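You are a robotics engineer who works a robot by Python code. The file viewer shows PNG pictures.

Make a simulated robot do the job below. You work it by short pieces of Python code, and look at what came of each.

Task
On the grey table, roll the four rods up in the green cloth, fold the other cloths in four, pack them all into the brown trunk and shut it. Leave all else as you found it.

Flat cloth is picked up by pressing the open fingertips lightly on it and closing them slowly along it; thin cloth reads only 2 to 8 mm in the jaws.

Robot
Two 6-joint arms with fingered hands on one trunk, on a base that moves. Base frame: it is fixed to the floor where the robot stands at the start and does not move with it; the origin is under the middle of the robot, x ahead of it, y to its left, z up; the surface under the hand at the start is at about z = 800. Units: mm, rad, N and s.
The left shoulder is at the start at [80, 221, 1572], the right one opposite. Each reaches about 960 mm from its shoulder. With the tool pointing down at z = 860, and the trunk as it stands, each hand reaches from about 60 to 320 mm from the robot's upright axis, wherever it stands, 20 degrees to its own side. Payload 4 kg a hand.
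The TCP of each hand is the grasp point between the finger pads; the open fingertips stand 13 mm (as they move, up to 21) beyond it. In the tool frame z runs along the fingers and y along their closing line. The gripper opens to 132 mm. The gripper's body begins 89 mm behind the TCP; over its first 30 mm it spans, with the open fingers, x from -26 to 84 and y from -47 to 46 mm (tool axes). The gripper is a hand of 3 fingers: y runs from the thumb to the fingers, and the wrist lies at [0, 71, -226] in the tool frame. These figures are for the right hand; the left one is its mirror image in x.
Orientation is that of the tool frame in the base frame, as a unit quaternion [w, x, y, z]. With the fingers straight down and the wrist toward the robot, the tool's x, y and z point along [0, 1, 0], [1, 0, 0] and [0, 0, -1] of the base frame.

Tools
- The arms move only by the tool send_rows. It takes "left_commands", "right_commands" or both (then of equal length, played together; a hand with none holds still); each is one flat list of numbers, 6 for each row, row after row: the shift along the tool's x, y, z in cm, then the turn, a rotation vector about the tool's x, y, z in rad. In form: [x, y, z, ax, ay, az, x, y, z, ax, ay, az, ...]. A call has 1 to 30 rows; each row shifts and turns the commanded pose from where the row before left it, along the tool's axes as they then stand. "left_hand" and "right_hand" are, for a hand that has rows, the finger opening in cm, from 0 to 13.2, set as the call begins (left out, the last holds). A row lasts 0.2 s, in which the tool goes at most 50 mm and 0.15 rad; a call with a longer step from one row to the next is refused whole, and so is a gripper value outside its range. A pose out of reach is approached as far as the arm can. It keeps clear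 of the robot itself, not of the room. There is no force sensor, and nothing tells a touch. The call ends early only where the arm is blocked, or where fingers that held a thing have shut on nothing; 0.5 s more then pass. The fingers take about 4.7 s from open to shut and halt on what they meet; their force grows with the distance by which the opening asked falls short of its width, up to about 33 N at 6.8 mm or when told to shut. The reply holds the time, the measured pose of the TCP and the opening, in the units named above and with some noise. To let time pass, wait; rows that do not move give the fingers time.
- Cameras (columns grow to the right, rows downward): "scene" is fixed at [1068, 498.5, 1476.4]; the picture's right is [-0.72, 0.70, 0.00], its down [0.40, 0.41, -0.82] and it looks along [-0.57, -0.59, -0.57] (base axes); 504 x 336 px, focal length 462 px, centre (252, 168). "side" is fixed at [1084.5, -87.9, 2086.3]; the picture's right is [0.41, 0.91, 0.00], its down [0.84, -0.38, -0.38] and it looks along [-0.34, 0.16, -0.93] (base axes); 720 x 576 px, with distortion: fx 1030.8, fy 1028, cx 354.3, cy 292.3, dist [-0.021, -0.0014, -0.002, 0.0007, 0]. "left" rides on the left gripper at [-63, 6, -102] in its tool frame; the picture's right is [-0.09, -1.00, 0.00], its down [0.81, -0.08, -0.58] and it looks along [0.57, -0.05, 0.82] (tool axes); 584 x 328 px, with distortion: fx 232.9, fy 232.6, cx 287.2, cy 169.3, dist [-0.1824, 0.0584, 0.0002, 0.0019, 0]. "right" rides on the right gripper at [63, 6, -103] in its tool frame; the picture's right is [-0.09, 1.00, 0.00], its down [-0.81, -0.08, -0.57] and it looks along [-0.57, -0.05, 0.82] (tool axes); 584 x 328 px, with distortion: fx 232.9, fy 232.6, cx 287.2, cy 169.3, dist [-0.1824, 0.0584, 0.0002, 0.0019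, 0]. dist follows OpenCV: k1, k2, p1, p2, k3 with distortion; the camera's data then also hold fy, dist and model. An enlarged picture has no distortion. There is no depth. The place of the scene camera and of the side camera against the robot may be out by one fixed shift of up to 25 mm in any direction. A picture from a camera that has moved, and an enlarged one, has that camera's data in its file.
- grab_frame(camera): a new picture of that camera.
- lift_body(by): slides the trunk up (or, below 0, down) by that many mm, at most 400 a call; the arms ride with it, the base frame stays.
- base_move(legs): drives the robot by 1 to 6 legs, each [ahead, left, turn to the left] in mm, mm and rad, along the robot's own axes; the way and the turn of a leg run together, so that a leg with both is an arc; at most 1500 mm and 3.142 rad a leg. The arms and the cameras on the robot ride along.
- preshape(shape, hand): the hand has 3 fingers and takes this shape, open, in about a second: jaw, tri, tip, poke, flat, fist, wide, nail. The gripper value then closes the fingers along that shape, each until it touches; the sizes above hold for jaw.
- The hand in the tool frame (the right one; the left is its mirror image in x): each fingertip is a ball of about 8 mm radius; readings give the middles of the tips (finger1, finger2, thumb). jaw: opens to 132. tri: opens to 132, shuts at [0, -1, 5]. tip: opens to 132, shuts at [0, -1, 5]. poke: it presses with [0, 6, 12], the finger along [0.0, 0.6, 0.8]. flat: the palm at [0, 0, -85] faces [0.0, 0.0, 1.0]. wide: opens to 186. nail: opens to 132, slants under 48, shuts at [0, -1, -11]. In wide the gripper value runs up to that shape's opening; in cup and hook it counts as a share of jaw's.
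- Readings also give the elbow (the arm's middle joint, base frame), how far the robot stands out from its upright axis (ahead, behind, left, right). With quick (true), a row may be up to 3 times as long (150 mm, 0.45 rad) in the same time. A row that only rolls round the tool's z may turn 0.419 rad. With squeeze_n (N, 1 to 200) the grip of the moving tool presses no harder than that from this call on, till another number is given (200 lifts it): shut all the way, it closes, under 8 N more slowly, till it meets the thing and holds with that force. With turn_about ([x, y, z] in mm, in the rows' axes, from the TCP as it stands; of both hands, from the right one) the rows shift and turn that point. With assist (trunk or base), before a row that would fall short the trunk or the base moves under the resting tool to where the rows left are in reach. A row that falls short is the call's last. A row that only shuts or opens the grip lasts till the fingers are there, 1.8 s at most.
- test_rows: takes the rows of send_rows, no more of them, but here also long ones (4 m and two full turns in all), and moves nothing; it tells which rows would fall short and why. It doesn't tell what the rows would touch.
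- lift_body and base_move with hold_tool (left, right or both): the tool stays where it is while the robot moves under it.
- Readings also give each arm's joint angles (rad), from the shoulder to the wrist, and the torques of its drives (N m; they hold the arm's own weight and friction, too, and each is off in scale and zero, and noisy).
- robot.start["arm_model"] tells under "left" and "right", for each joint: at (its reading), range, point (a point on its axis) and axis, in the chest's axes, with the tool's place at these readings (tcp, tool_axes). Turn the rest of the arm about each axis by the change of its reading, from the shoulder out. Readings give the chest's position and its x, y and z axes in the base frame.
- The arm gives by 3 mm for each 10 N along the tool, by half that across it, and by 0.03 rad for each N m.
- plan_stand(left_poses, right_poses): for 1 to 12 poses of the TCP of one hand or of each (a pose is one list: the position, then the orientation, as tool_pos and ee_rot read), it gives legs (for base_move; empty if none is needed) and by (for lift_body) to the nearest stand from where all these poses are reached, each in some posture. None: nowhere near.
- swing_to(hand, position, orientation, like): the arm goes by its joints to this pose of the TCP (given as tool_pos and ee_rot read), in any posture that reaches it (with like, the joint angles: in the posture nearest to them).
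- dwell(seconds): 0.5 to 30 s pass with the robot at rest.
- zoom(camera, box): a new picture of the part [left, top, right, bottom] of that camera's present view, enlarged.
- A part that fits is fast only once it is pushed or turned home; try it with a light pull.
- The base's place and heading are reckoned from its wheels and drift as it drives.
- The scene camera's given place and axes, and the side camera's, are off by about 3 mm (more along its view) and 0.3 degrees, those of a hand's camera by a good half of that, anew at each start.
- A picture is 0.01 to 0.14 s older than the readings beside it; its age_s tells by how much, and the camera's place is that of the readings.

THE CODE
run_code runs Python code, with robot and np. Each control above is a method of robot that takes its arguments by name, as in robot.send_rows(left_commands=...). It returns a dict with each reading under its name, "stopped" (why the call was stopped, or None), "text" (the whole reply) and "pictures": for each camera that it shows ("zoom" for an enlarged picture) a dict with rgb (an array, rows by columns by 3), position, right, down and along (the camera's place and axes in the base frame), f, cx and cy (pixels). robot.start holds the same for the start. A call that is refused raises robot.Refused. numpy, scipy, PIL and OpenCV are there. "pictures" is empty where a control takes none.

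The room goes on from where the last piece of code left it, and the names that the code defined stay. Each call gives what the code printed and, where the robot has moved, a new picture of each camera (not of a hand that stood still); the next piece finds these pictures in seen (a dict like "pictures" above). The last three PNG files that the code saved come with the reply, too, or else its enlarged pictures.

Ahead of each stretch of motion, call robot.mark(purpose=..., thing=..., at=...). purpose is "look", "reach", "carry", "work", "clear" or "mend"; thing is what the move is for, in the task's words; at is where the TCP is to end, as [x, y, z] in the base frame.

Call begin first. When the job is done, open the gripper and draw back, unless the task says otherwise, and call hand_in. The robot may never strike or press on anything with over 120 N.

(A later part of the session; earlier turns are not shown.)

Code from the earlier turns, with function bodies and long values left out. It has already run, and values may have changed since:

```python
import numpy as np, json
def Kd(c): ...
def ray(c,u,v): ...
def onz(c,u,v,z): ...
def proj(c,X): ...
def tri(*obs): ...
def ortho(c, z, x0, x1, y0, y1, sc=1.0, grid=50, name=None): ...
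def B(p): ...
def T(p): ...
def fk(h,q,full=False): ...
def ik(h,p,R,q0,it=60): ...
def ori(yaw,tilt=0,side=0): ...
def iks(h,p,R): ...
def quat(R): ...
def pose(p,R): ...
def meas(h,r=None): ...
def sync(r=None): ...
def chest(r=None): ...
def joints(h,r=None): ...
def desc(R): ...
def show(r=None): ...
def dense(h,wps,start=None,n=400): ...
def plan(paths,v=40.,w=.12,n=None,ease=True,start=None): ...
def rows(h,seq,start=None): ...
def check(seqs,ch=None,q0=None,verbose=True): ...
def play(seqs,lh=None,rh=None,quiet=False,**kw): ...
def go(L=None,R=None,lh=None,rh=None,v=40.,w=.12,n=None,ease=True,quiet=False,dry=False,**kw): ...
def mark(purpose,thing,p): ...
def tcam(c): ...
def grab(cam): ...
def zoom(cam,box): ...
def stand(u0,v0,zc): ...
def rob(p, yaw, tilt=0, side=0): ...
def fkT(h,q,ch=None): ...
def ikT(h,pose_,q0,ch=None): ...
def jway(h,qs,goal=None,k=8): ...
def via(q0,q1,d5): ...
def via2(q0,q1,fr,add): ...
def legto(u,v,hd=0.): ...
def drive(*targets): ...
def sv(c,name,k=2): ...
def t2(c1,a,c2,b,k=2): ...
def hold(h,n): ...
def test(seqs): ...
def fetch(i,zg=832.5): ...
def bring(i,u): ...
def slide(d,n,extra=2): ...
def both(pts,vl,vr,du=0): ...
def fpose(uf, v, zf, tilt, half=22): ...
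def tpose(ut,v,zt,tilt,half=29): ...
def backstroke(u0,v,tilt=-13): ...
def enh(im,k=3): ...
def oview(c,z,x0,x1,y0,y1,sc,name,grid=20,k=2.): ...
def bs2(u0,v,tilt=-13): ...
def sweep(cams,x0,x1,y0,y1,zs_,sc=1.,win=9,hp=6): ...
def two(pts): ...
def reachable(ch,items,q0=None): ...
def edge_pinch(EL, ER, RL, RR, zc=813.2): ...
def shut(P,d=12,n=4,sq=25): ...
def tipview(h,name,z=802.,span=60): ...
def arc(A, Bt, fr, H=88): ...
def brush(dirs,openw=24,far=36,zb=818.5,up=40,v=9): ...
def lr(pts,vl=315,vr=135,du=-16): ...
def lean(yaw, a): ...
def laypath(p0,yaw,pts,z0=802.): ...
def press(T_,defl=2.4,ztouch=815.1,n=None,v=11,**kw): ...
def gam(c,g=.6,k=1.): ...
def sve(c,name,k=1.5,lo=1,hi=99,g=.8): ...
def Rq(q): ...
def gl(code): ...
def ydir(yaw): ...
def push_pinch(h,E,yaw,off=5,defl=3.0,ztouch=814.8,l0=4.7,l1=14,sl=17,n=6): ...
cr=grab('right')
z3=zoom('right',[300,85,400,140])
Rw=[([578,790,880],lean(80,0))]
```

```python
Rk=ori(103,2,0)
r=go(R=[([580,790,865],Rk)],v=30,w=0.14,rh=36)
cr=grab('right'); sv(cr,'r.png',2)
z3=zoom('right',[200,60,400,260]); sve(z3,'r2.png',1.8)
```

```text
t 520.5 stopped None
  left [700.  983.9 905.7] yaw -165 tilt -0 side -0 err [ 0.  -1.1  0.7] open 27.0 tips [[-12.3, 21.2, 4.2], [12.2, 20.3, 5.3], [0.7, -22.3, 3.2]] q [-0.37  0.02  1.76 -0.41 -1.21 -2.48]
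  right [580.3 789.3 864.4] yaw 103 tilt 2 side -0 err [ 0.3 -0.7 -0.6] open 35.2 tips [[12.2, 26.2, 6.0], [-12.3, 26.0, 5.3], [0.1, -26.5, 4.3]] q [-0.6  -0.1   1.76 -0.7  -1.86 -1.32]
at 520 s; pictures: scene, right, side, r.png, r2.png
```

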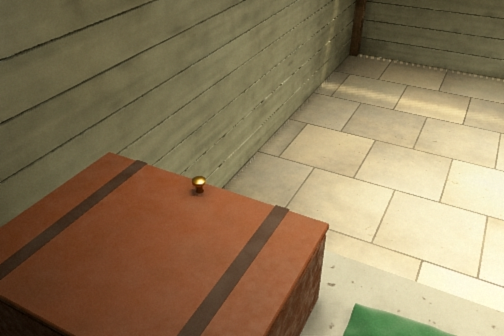

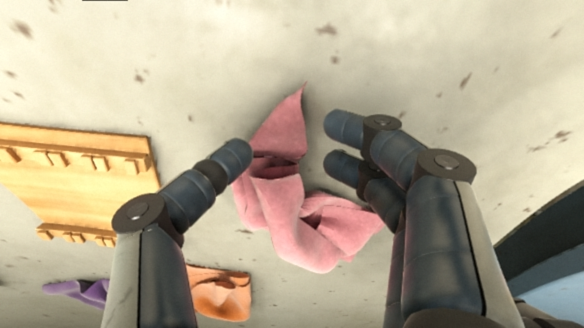

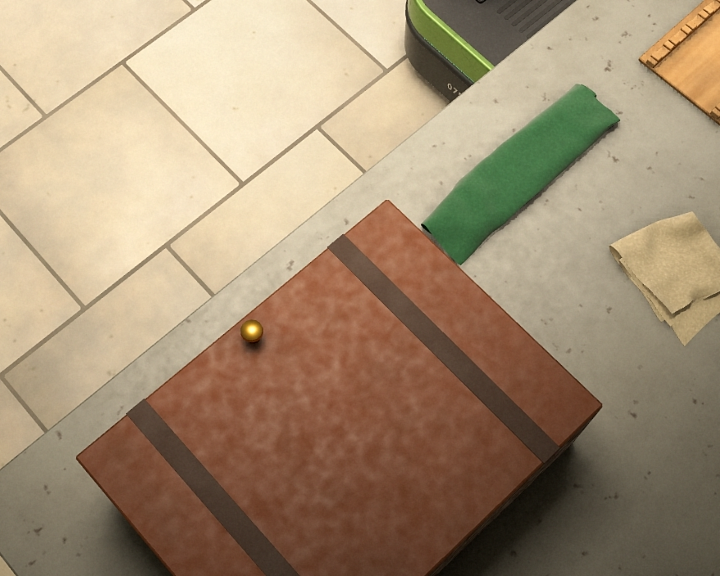

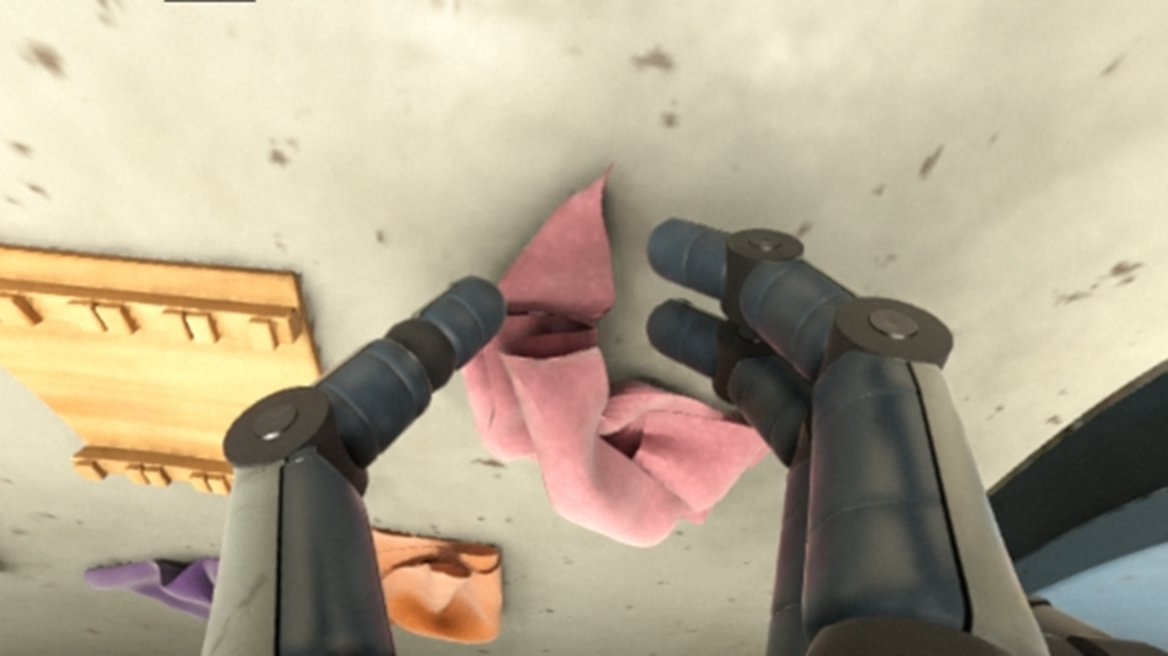

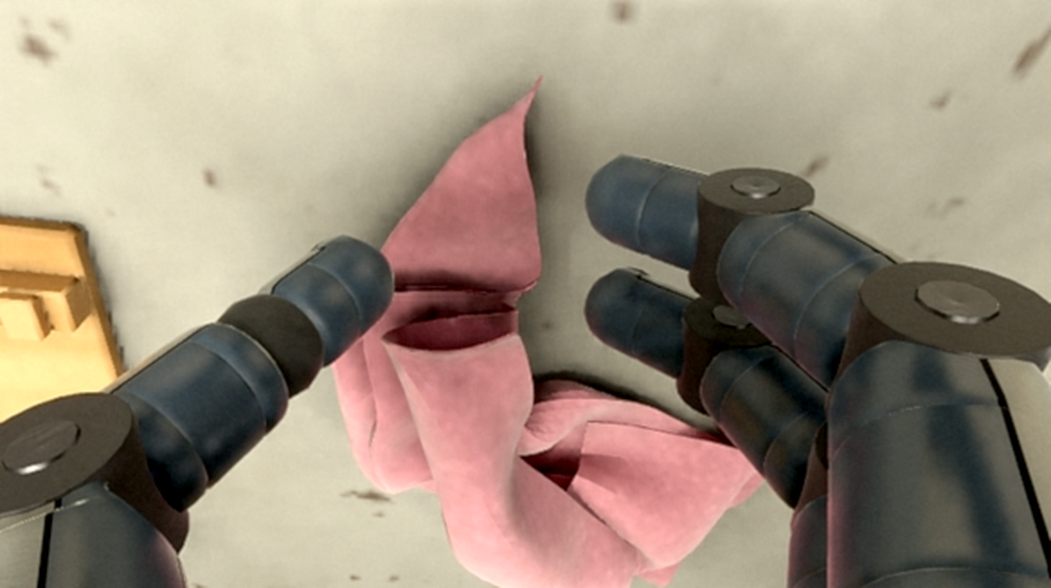

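```python
for p in [(541,75),(523,125),(540,275),(462,143),(383,247),(587,420)]:
    print(p,[np.round(onz(z3,p[0]/1.8,p[1]/1.8,z),0) for z in (802,808,815)])
oview(cr,803,530,660,740,850,7,'or.png',grid=10)
```

```text
(541, 75) [array([557., 799., 802.]), array([555., 798., 808.]), array([553., 797., 815.])]
(523, 125) [array([570., 796., 802.]), array([568., 796., 808.]), array([565., 795., 815.])]
(540, 275) [array([615., 809., 802.]), array([611., 808., 808.]), array([607., 807., 815.])]
(462, 143) [array([577., 781., 802.]), array([574., 781., 808.]), array([572., 781., 815.])]
(383, 247) [array([611., 762., 802.]), array([608., 762., 808.]), array([604., 763., 815.])]
(587, 420) [array([674., 838., 802.]), array([668., 835., 808.]), array([661., 833., 815.])]
at 520 s; pictures: or.png
```

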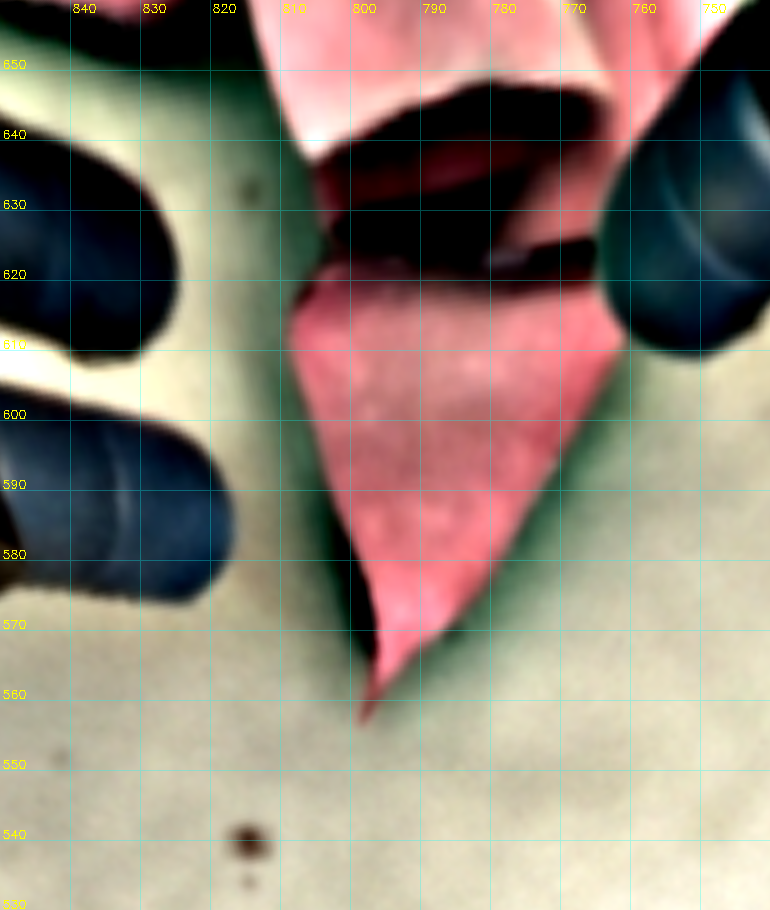

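```python
Rk=lean(103,-1.0)
r=press({'right':(587,789.5,Rk)},defl=2.0,ztouch=815.0,rh=30)
r=play(hold('right',6),rh=0,squeeze_n=30)
mark('work','pink cloth',[600,795,880])
r=go(R=[([600,795,880],ori(108,3,0))],v=20)
c=zoom('right',[220,70,380,210]); sv(c,'r.png',1.6)
```

```text
right free [ 0.3 -0.7 -0.6] cmd z 813.6 meas [586.7 789.8 814.4] give 1.4
t 525.5 stopped None
  left [699.7 983.6 905.2] yaw -165 tilt -0 side -0 err [-0.3 -1.4  0.2] open 27.0 tips [[-12.3, 21.2, 4.2], [12.2, 20.3, 5.3], [0.7, -22.3, 3.2]] q [-0.37  0.02  1.76 -0.41 -1.21 -2.48]
  right [586.9 789.9 814.8] yaw 103 tilt -0 side 1 err [ 0.2 -0.3  1.2] open 0.0 tips [[11.7, 0.0, 3.7], [-12.5, 2.3, 6.6], [-0.1, -6.4, 2.9]] q [-0.56 -0.06  1.58 -0.64 -1.74 -1.27]
t 527.2 stopped None
  left [699.9 983.6 905.2] yaw -165 tilt -0 side -0 err [-0.1 -1.4  0.2] open 27.0 tips [[-12.3, 21.2, 4.2], [12.2, 20.3, 5.3], [0.7, -22.3, 3.2]] q [-0.37  0.02  1.76 -0.41 -1.21 -2.48]
  right [600.2 794.4 879.2] yaw 108 tilt 3 side 0 err [ 0.2 -0.6 -0.8] open 0.0 tips [[11.7, 0.0, 3.7], [-12.5, 2.3, 6.6], [-1.4, -5.1, 2.2]] q [-0.59 -0.07  1.78 -0.72 -1.81 -1.42]
at 527 s; pictures: scene, right, side, r.png
```

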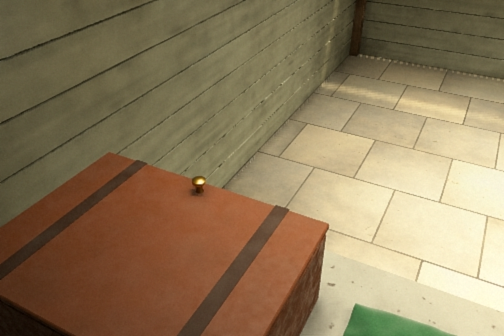

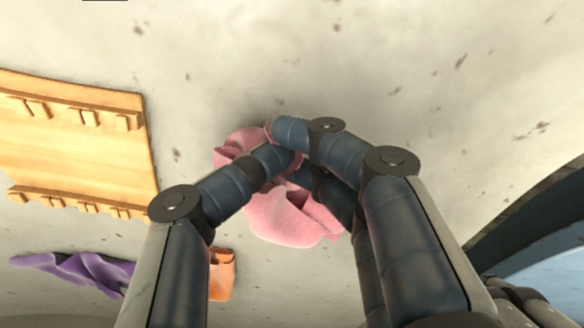

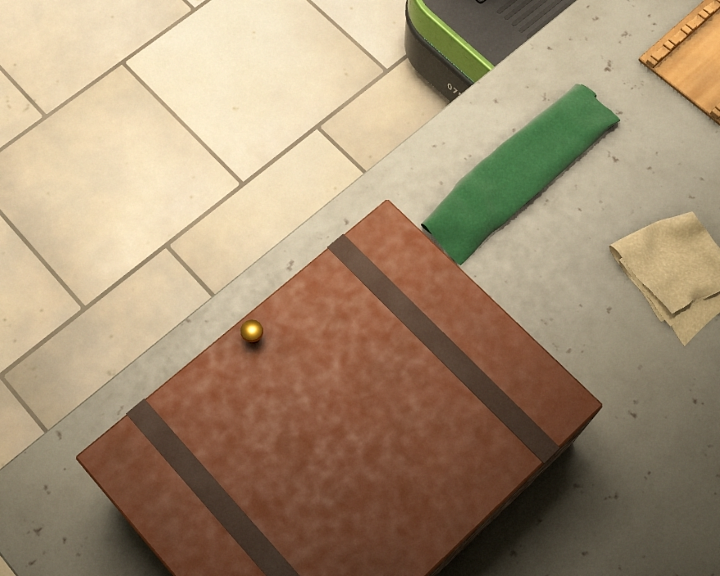

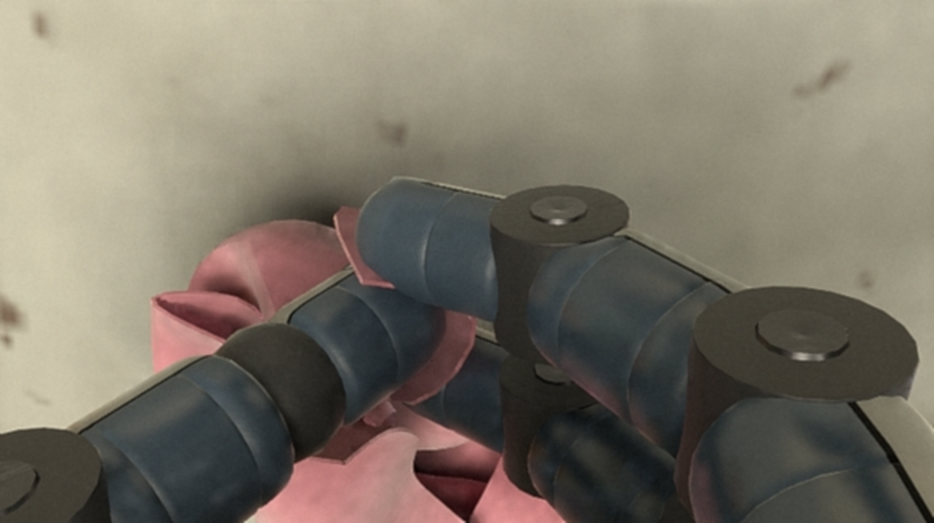

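```python
mark('work','pink cloth',[680,840,1215])
Lw=[([680,1030,940],ori(195,2,-12)),([660,1050,965],ori(195,3,-24))]
Rw=[([650,820,1020],ori(125,12,0)),([680,840,1215],ori(145,25,0))]
go(L=Lw,R=Rw,v=28,dry=True)
r=go(L=Lw,R=Rw,v=28)
cl=grab('left'); sv(cl,'l.png',2)
cr=grab('right'); sv(cr,'r.png',2)
```

```text
left 15 rows; ik err 0.0 margins [1.52 1.   0.5  2.47 0.8  0.21] max dq 0.06 end [ 0.06 -0.16  2.07  0.21 -1.2  -2.79]
right 15 rows; ik err 0.0 margins [1.18 1.1  0.23 1.92 0.19 0.63] max dq 0.08 end [-0.68  0.27  2.34 -0.94 -1.78 -2.37]
t 530.7 stopped None
  left [ 659.8 1048.4  964.8] yaw -166 tilt 3 side -24 err [-0.2 -1.6 -0.2] open 27.0 tips [[-12.3, 21.2, 4.2], [12.2, 20.3, 5.3], [0.7, -22.3, 3.2]] q [ 0.05 -0.17  2.08  0.2  -1.2  -2.78]
  right [ 679.8  839.1 1214.3] yaw 142 tilt 25 side 0 err [-0.2 -0.9 -0.7] open 0.0 tips [[11.7, 0.0, 3.7], [-12.5, 2.3, 6.6], [0.1, -4.0, 2.4]] q [-0.69  0.26  2.35 -0.95 -1.79 -2.37]
at 533 s; pictures: scene, right, left, side, l.png, r.png
```

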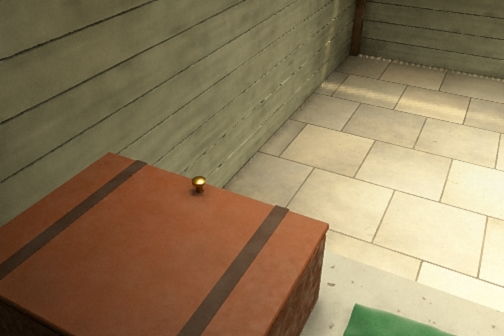

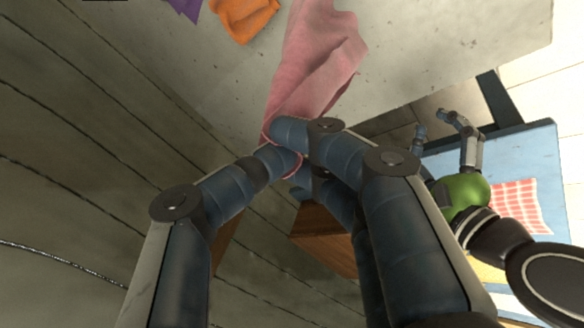

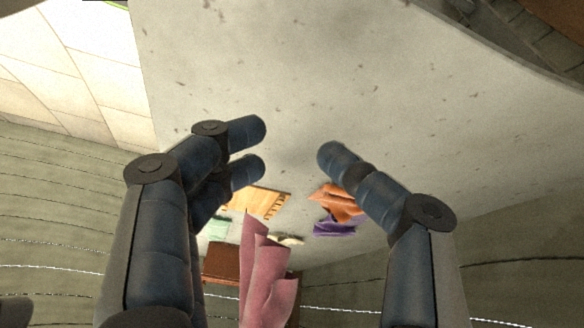

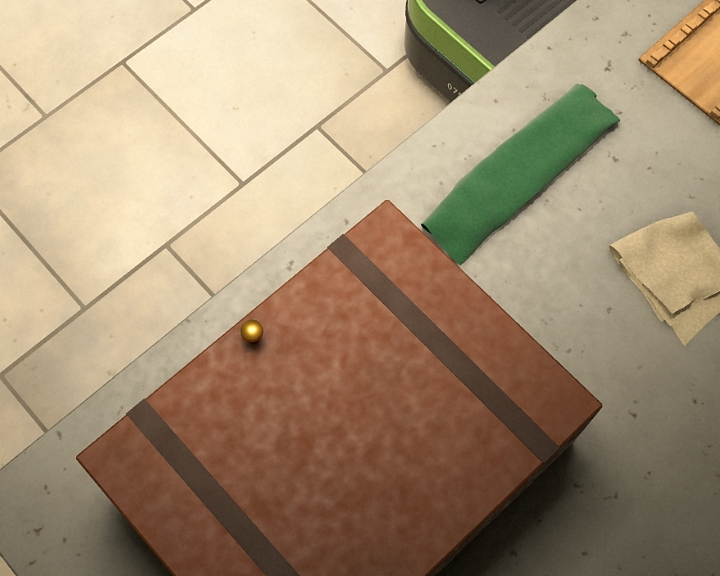

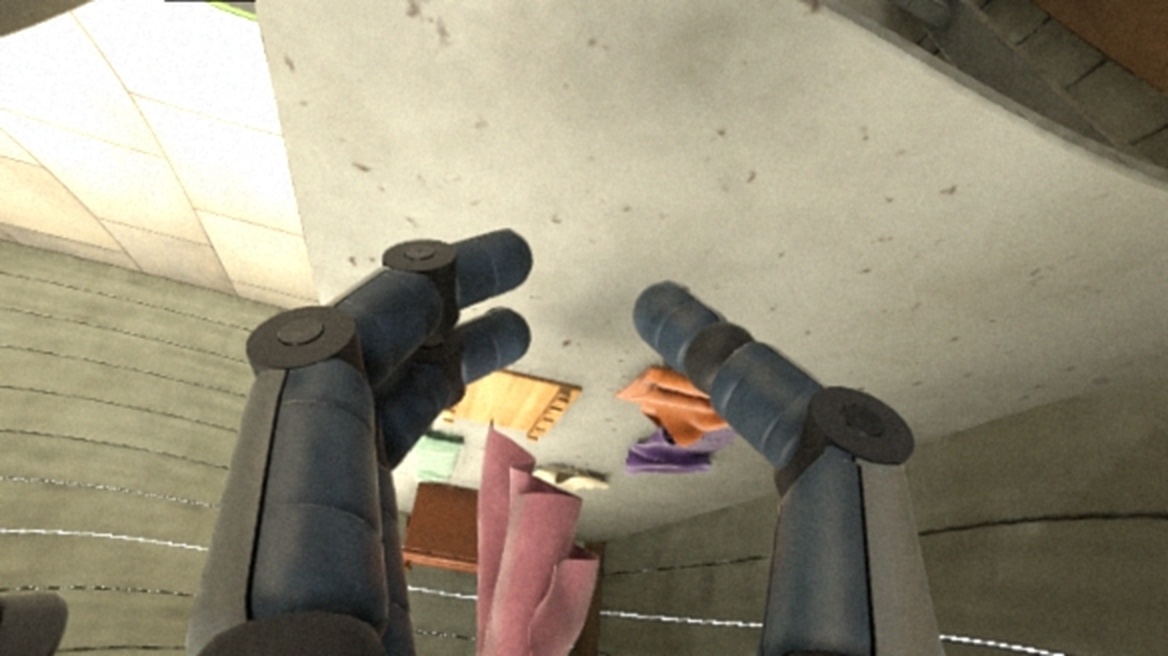

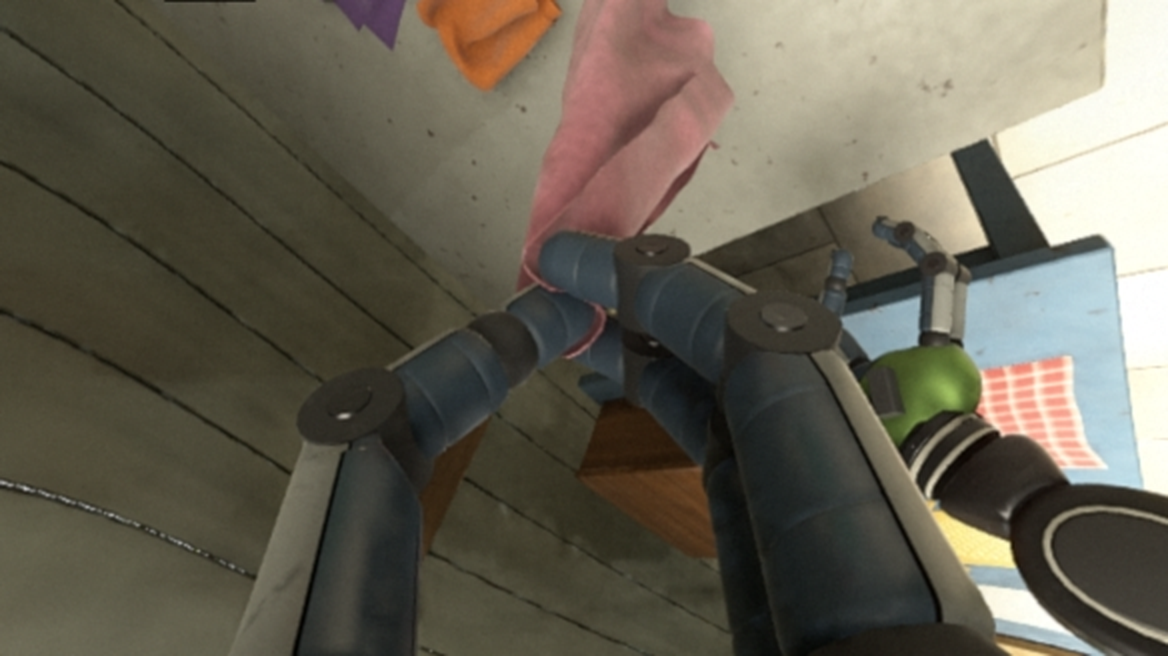

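```python
z1=zoom('left',[205,200,335,328]); sve(z1,'l.png',2)
z2=zoom('right',[250,0,400,130]); sve(z2,'r.png',2)
print(z1['position'],z2['position'])
def onv(c,px,py,v):
    o=c['position']; d=ray(c,px,py)
    return o+d*(v-o[1])/d[1]
print(ray(cl,246,210))
for p in [(246,210),(256,234),(299,279),(267,244)]:
    print(p,onv(cl,*p,850).round(0))
```

```text
[ 632.76584417 1144.58455627 1033.1       ] [ 598.39507793  789.94858738 1289.8       ]
(array([ 632.67073852, 1144.61545797, 1033.1       ]), array([ 0.10752643, -0.93397493, -0.3407769 ]))
Traceback (most recent call last):
  File "code154", line 9, in <module>
    print(p,onv(cl,*p,850).round(0))
            ~~~^^^^^^^^^^^
  File "code154", line 6, in onv
    return o+d*(v-o[1])/d[1]
             ~^^~~~~~~~
TypeError: can't multiply sequence by non-int of type 'numpy.float64'
at 533 s; pictures: l.png, r.png
```

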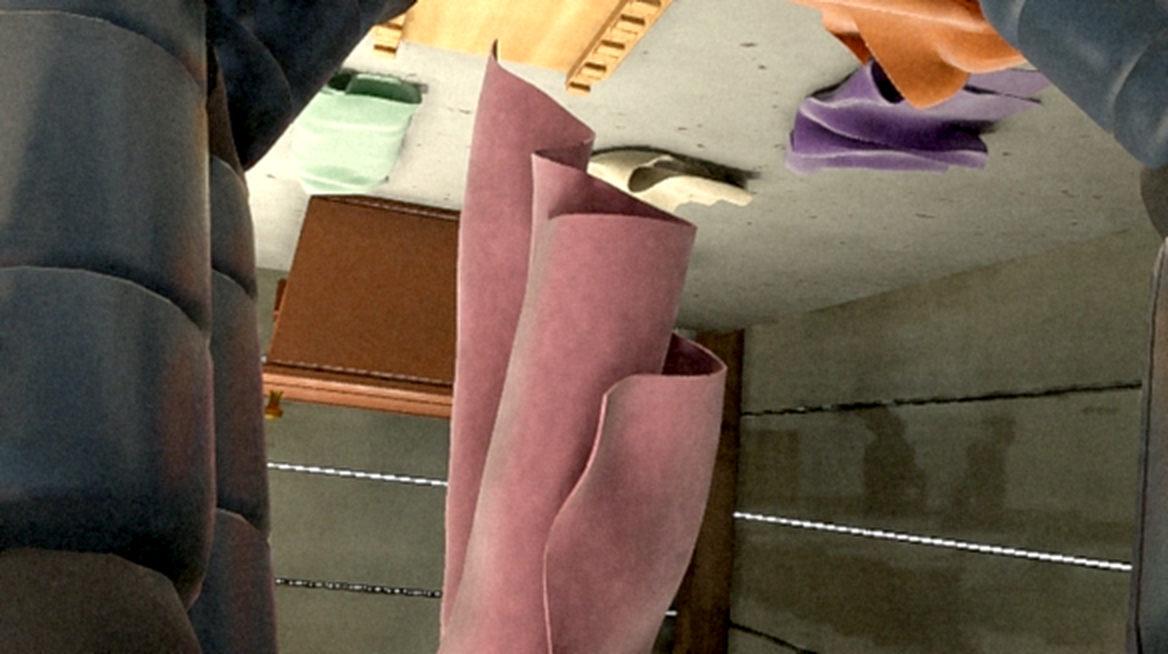

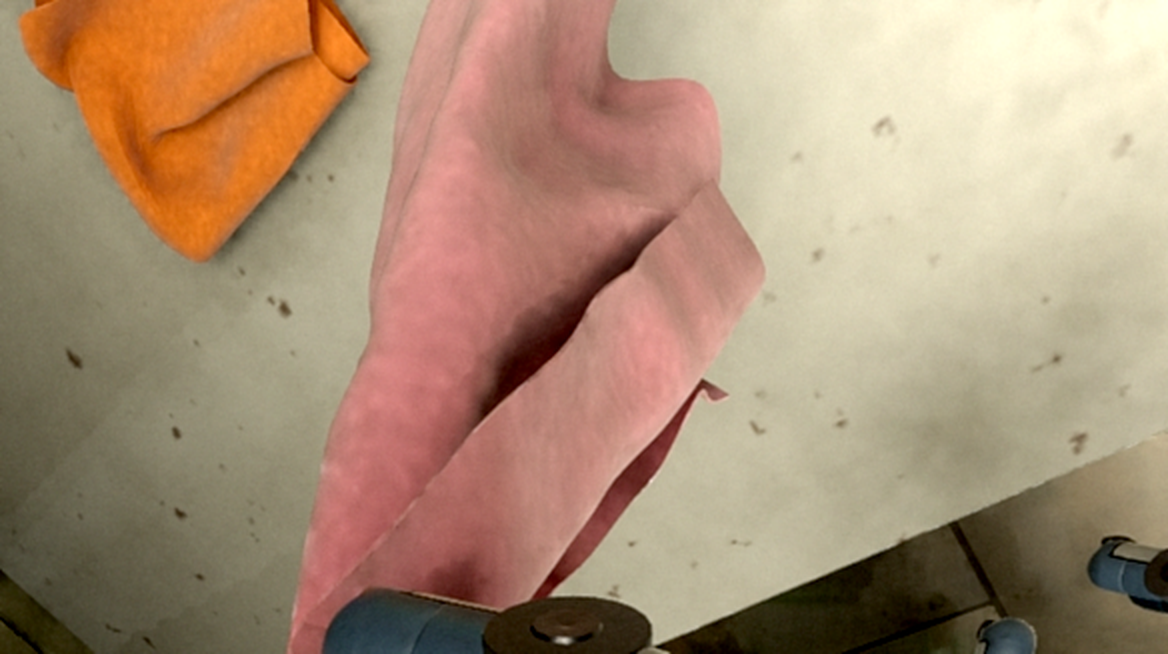

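```python
def onv(c,px,py,v):
    o,d=ray(c,px,py)
    return o+d*(v-o[1])/d[1]
print(tri((z1,606/2,393/2),(z2,728/2,396/2)))
print(tri((z1,606/2,393/2),(z2,715/2,182/2)))
for p in [(495,40),(606,393),(625,377),(725,370),(597,445),(552,525),(548,650)]:
    print(p,[onv(z1,p[0]/2,p[1]/2,v).round(0) for v in (840,870,900)])
z3=zoom('right',[320,55,380,115]); sve(z3,'r.png',2)
z4=zoom('left',[250,255,310,328]); sve(z4,'l.png',2)
```

```text
(array([ 698.6,  896.9, 1013.6]), [3.3, 3.3])
(array([ 693.9,  855.2, 1006.3]), [19.7, 19.7])
(495, 40) [array([670., 840., 919.]), array([666., 870., 931.]), array([663., 900., 942.])]
(606, 393) [array([ 718.,  840., 1011.]), array([ 709.,  870., 1013.]), array([ 701.,  900., 1015.])]
(625, 377) [array([ 722.,  840., 1006.]), array([ 714.,  870., 1009.]), array([ 705.,  900., 1012.])]
(725, 370) [array([ 752.,  840., 1001.]), array([ 740.,  870., 1004.]), array([ 728.,  900., 1007.])]
(597, 445) [array([ 717.,  840., 1023.]), array([ 708.,  870., 1024.]), array([ 700.,  900., 1025.])]
(552, 525) [array([ 707.,  840., 1042.]), array([ 700.,  870., 1041.]), array([ 693.,  900., 1040.])]
(548, 650) [array([ 710.,  840., 1067.]), array([ 703.,  870., 1064.]), array([ 695.,  900., 1060.])]
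at 533 s; pictures: r.png, l.png
```

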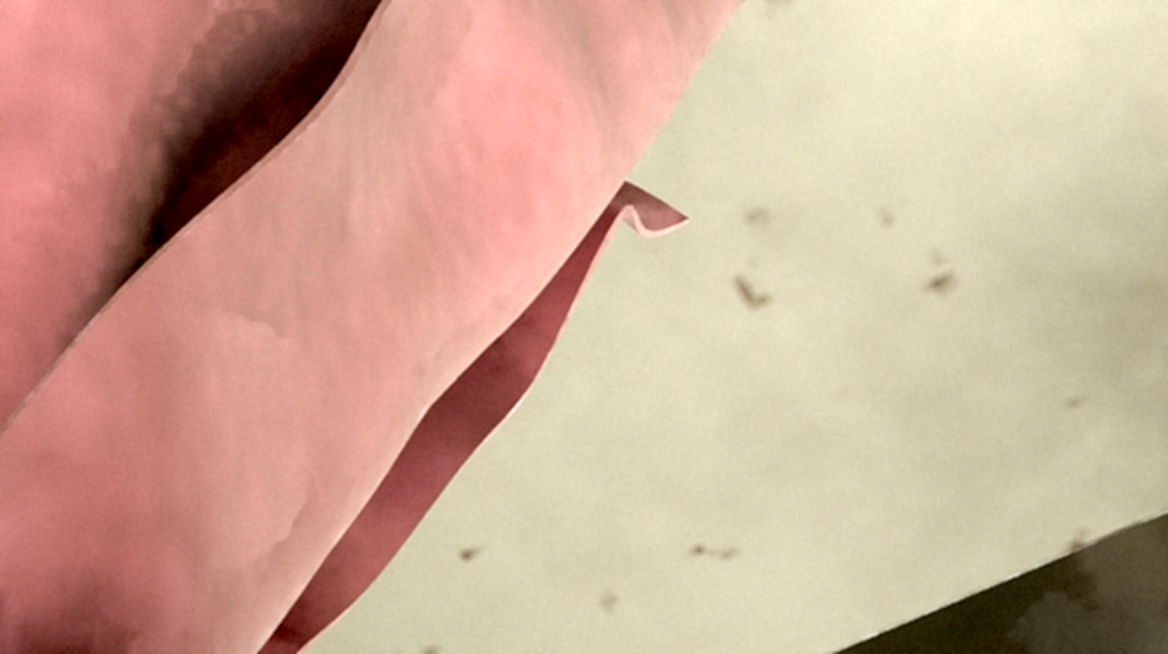

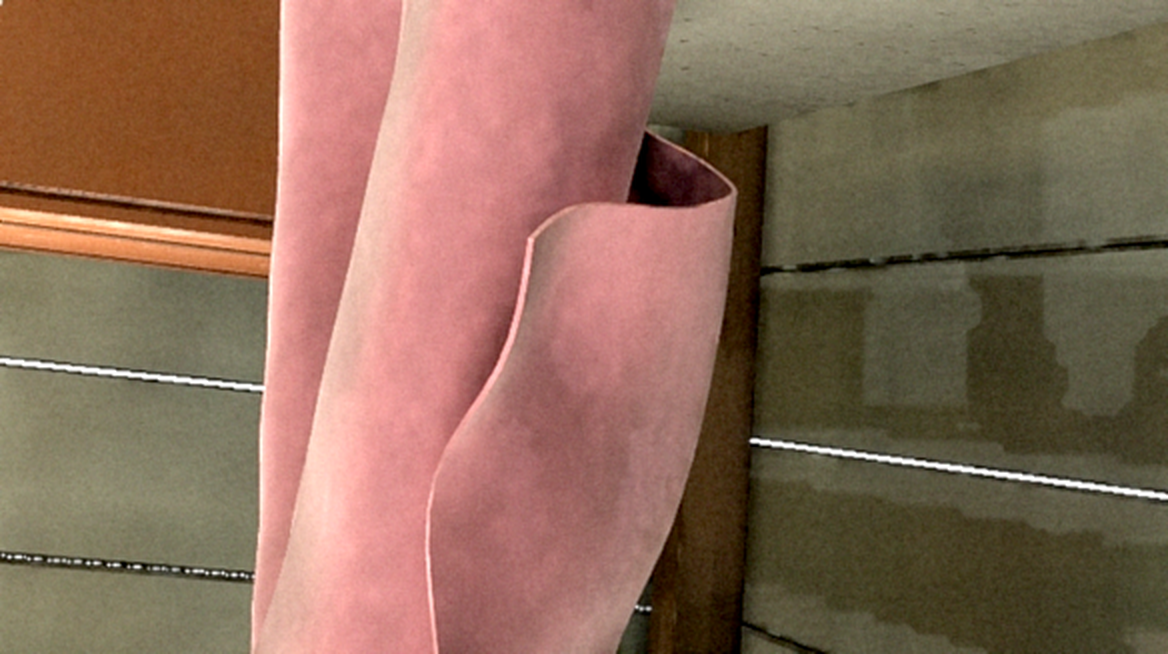

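```python
print(tri((z4,530/2,238/2),(z3,688/2,218/2)))
print('bottom hem',onz(z3,688/2,218/2,1014).round(0),onz(z3,625/2,181/2,1010).round(0))
# match hem curves by closest rays
Lh=[(530,238),(526,280),(518,320),(495,375),(465,420),(440,460),(428,520),(430,590),(435,650)]
Rh=[(688,218),(668,230),(650,237),(638,222),(630,205),(615,218),(590,265),(560,330),(530,385),(480,445),(420,525),(360,600),(300,650)]
Rd=np.array([np.interp(np.linspace(0,len(Rh)-1,120),range(len(Rh)),[p[i] for p in Rh]) for i in (0,1)]).T
for p in Lh:
    res=[tri((z4,p[0]/2,p[1]/2),(z3,q[0]/2,q[1]/2)) for q in Rd]
    e=[r_i[1][0] for r_i in res]; i=int(np.argmin(e))
    print(p,Rd[i].round(0),res[i])
def Rzy(z,y):
    z=np.array(z,float); z/=np.linalg.norm(z); y=np.array(y,float); y-=z*(y@z); y/=np.linalg.norm(y)
    return np.column_stack([np.cross(y,z),y,z])
for az in (-70,-55,-40):
  for el in (10,25,40):
    a=np.radians(az); e=np.radians(el)
    zz=np.array([np.cos(a)*np.cos(e),np.sin(a)*np.cos(e),-np.sin(e)]); yy=[np.sin(a),-np.cos(a),0]
    R_=Rzy(zz,yy); tgt=np.array([703,882,1030.])
    print(az,el,end=' '); go(L=[(tgt-60*zz,R_),(tgt,R_)],dry=True)
```

```text
(array([ 698.2,  896.7, 1014.1]), [3.5, 3.5])
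bottom hem [ 695.  895. 1014.] [ 700.  889. 1010.]
(530, 238) [609. 229.] (array([ 702.9,  891.3, 1015. ]), [0.1, 0.1])
(526, 280) [599. 248.] (array([ 703.2,  890.9, 1019.9]), [0.1, 0.1])
(518, 320) [591. 263.] (array([ 703. ,  890.2, 1024.5]), [0.0, 0.0])
(495, 375) [588. 268.] (array([ 701.2,  888.2, 1030.9]), [0.1, 0.1])
(465, 420) [588. 268.] (array([ 698.8,  886.1, 1036.2]), [0.1, 0.1])
(440, 460) [591. 263.] (array([ 696.6,  884. , 1040.8]), [0.0, 0.0])
(428, 520) [582. 281.] (array([ 696.1,  883. , 1047.2]), [0.2, 0.2])
(430, 590) [561. 327.] (array([ 697.6,  883.5, 1054.4]), [0.0, 0.0])
(435, 650) [543. 361.] (array([ 699. ,  883.6, 1060.2]), [0.1, 0.1])
-70 10 left 12 rows; ik err 0.0 margins [1.66 0.87 0.44 1.62 0.81 0.05] max dq 0.15 end [-0.13 -0.22  1.82  1.17 -0.42 -2.88]
-70 25 left 10 rows; ik err 0.0 margins [1.68 0.9  0.38 2.22 0.79 0.22] max dq 0.13 end [-0.18 -0.2   1.96  0.51 -0.6  -2.39]
-70 40 left 8 rows; ik err 0.0 margins [1.6  0.99 0.34 2.6  0.76 0.25] max dq 0.11 end [-0.27 -0.13  2.05  0.14 -0.87 -2.22]
-55 10 left 13 rows; ik err 0.0 margins [1.55 0.72 0.39 2.18 0.82 0.22] max dq 0.52 end [-0.32 -0.31  1.89 -0.4  -0.16 -1.28]
-55 25 left 11 rows; ik err 0.0 margins [1.51 0.77 0.31 2.57 0.81 0.24] max dq 0.21 end [-0.36 -0.27  2.02 -0.27 -0.53 -1.58]
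-55 40 left 9 rows; ik err 0.0 margins [1.45 0.9  0.27 2.55 0.78 0.27] max dq 0.20 end [-0.41 -0.18  2.09 -0.32 -0.9  -1.72]
-40 10 left 14 rows; ik err 0.0 margins [1.32 0.65 0.34 1.54 0.82 0.23] max dq 0.59 end [-0.55 -0.32  1.9  -1.31 -0.57 -0.34]
-40 25 left 12 rows; ik err 0.0 margins [1.31 0.73 0.27 2.   0.81 0.25] max dq 0.34 end [-0.56 -0.28  2.03 -0.87 -0.79 -0.95]
-40 40 left 10 rows; ik err 0.0 margins [1.29 0.88 0.23 2.17 0.79 0.28] max dq 0.24 end [-0.57 -0.17  2.08 -0.69 -1.09 -1.31]
at 533 s; pictures: none, as the robot has not moved
```

```python
def side_R(az,el,roll=0):
    a=np.radians(az); e=np.radians(el)
    zz=np.array([np.cos(a)*np.cos(e),np.sin(a)*np.cos(e),-np.sin(e)]); yy=[np.sin(a),-np.cos(a),0]
    return Rzy(zz,yy)
Rg=side_R(-60,28); tgt=np.array([702,884,1031.])
mark('reach','pink cloth second corner',tgt)
Lw=[(tgt-58*Rg[:,2],Rg)]
go(L=Lw,dry=True)
r=go(L=Lw,v=30,lh=28)
cl=grab('left'); sv(cl,'l.png',2)
z5=zoom('left',[220,110,360,260]); sve(z5,'l2.png',2)
z6=zoom('right',[310,40,430,130]); sve(z6,'r.png',2)
```

```text
left 9 rows; ik err 0.0 margins [1.71 0.82 0.38 2.56 0.83 0.24] max dq 0.11 end [-0.16 -0.33  2.18  0.19 -0.66 -2.1 ]
t 535.2 stopped None
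  left [ 676.4  927.2 1058.7] yaw -150 tilt 26 side -50 err [ 0.  -1.2  0.5] open 28.2 tips [[-12.3, 21.2, 4.2], [11.9, 21.5, 5.1], [-0.7, -22.9, 3.5]] q [-0.17 -0.35  2.2   0.18 -0.66 -2.09]
  right [ 679.9  838.9 1214.3] yaw 142 tilt 25 side 0 err [-0.1 -1.1 -0.7] open 0.0 tips [[11.7, 0.0, 3.7], [-12.5, 2.3, 6.6], [0.1, -4.0, 2.4]] q [-0.69  0.26  2.35 -0.95 -1.79 -2.37]
at 536 s; pictures: scene, left, side, l.png, l2.png, r.png
```

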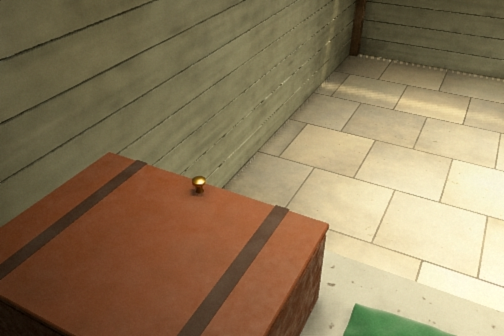

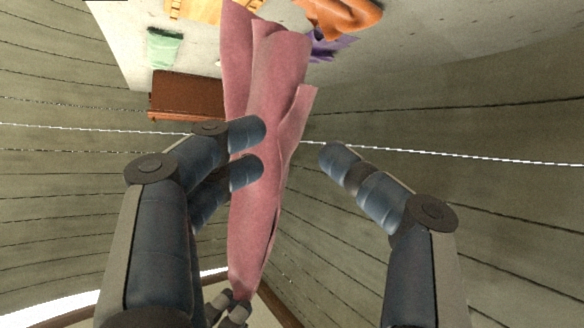

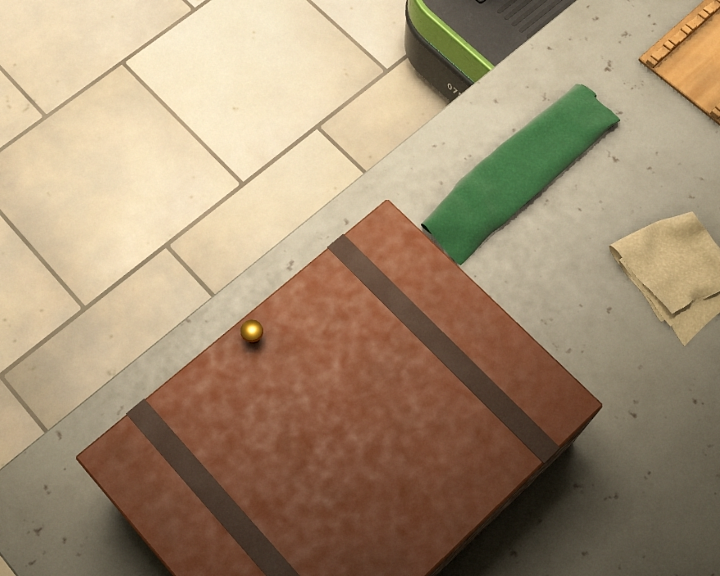

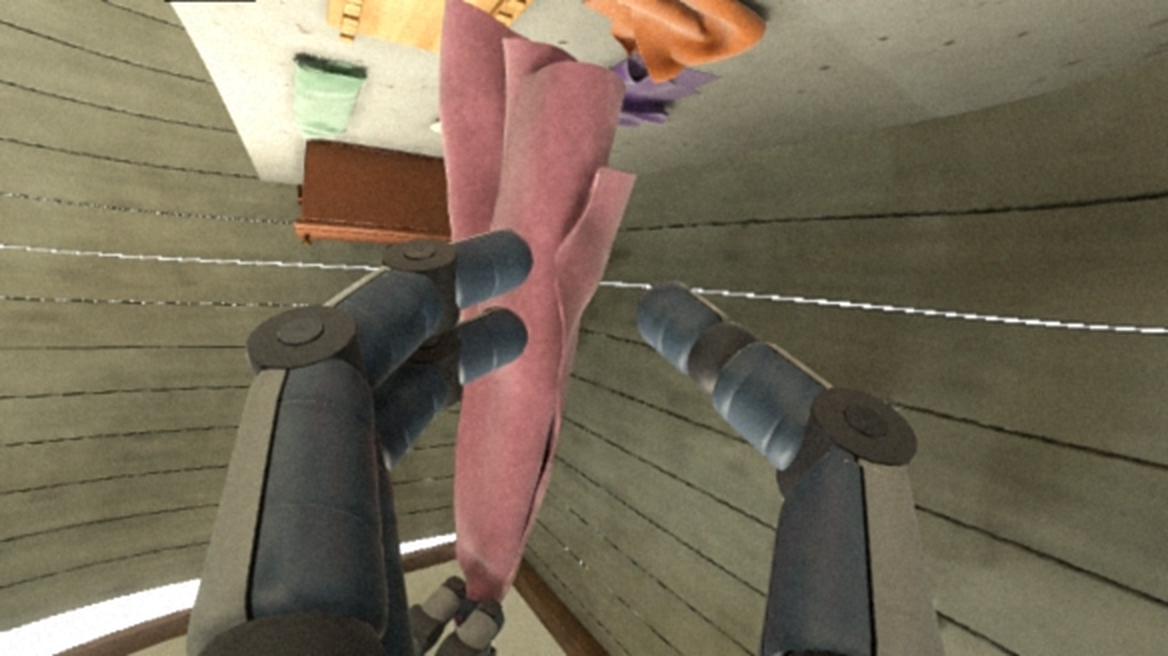

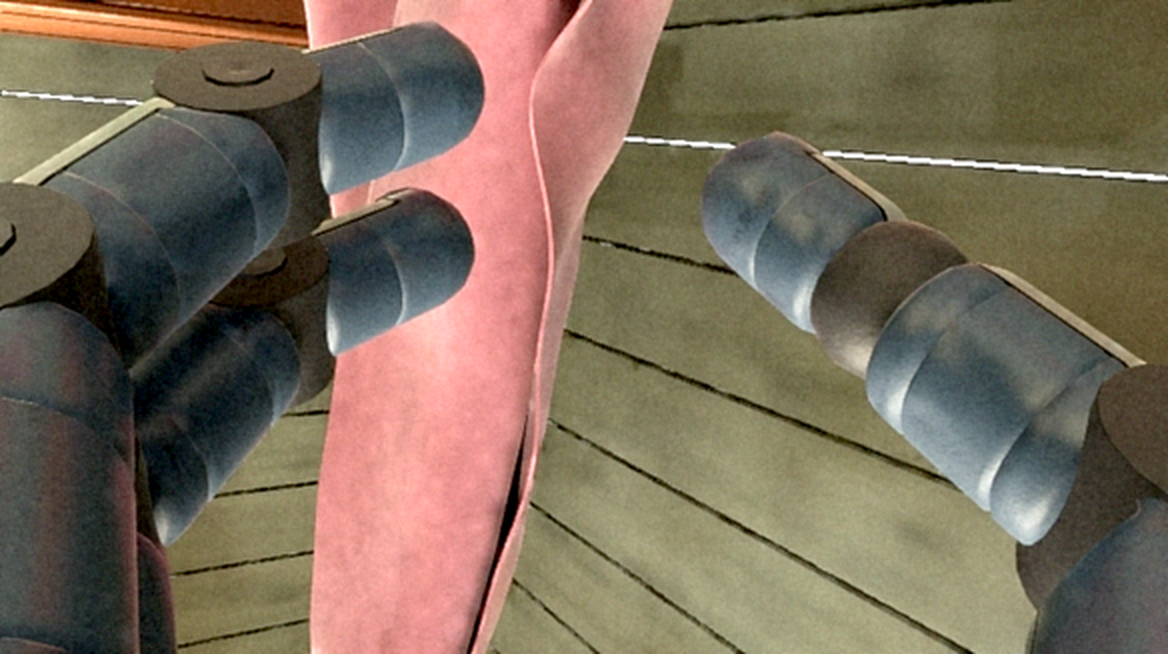

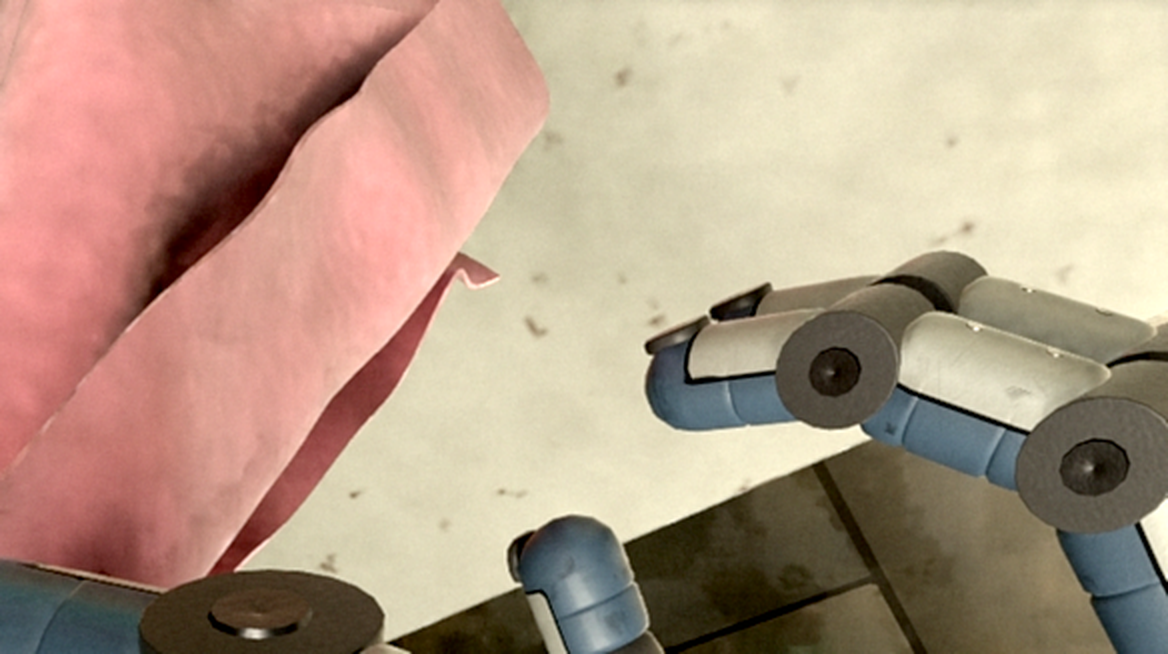

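```python
z7=zoom('left',[250,20,340,140]); sve(z7,'l2.png',2)
K=tri((z4,530/2,238/2),(cl,599/2,168/2)); print(K)
print('K right',tri((cl,599/2,168/2),(z6,500/2,278/2)))
print('bend',tri((z4,432/2,485/2),(z5,532/2,90/2)))
print('flute bottom',tri((z1,552/2,215/2),(cl,524/2,77/2)), tri((z1,695/2,225/2),(cl,622/2,80/2)), tri((z1,535/2,153/2),(cl,504/2,39/2)))
# check of the right camera against the known left fingertips
p,R=meas('left')
for t in ([-12.3,21.2,4.2],[11.9,21.5,5.1],[-0.7,-22.9,3.5]):
    X=p+R@np.array(t); print(X.round(0),np.array(proj(z6,X))*2)
```

```text
(array([ 699.8,  900.1, 1014.2]), [1.6, 1.6])
K right (array([ 697.2,  898.2, 1011.5]), [2.8, 2.8])
bend (array([ 697.2,  879. , 1043.7]), [0.0, 0.0])
flute bottom (array([692.1, 852. , 968.8]), [1.5, 1.5]) (array([724.8, 876.4, 969.5]), [2.6, 2.6]) (array([686. , 842.2, 950.2]), [1.9, 1.9])
[ 657.  918. 1046.] [[747.3155475  366.07520083]]
[ 663.  908. 1067.] [[677.0994017  400.93763595]]
[ 698.  936. 1057.] [[561.38498123 578.46018069]]
at 536 s; pictures: l2.png
```

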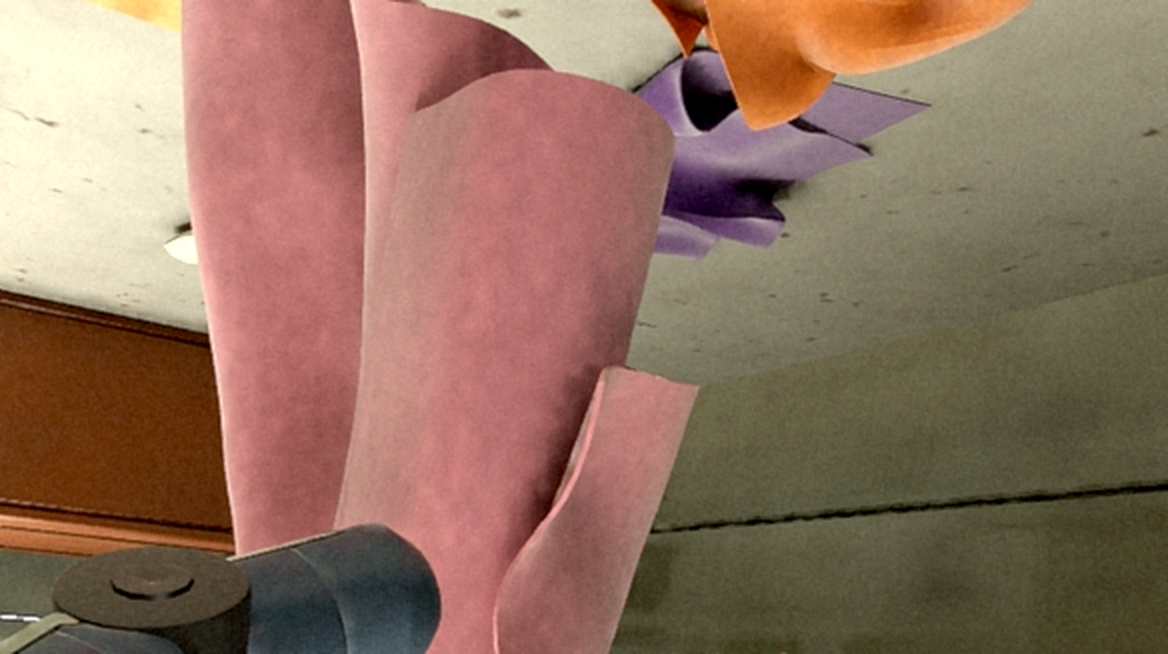

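```python
Rg=side_R(-36,17); tgt=np.array([715.5,890,1023.])
Lw=[(tgt-36*Rg[:,2],Rg)]
go(L=Lw,dry=True,w=0.08); go(L=Lw+[(tgt,Rg)],dry=True,w=0.08)
r=go(L=Lw,v=25,w=0.08,lh=24)
cl=grab('left'); sv(cl,'l.png',2)
z7=zoom('left',[230,60,360,190]); sve(z7,'l2.png',2)
z6=zoom('right',[310,30,430,120]); sve(z6,'r.png',2)
```

```text
left 8 rows; ik err 0.0 margins [1.32 0.76 0.39 1.75 1.3  0.96] max dq 0.29 end [-0.55 -0.38  2.03 -1.11 -0.71 -0.6 ]
left 9 rows; ik err 0.0 margins [1.31 0.75 0.38 1.74 1.29 0.96] max dq 0.29 end [-0.56 -0.28  1.93 -1.13 -0.71 -0.59]
t 537.7 stopped None
  left [ 688.   908.7 1034.4] yaw -126 tilt 51 side -34 err [ 0.3 -1.6  0.9] open 24.2 tips [[-11.7, 19.5, 4.6], [12.0, 18.9, 5.0], [0.1, -21.4, 4.2]] q [-0.57 -0.39  2.04 -1.13 -0.72 -0.58]
  right [ 679.8  838.9 1214.4] yaw 142 tilt 25 side 0 err [-0.2 -1.1 -0.6] open 0.0 tips [[11.7, 0.0, 3.7], [-12.5, 2.3, 6.6], [0.1, -4.0, 2.4]] q [-0.69  0.26  2.35 -0.95 -1.79 -2.37]
at 538 s; pictures: scene, left, side, l.png, l2.png, r.png
```

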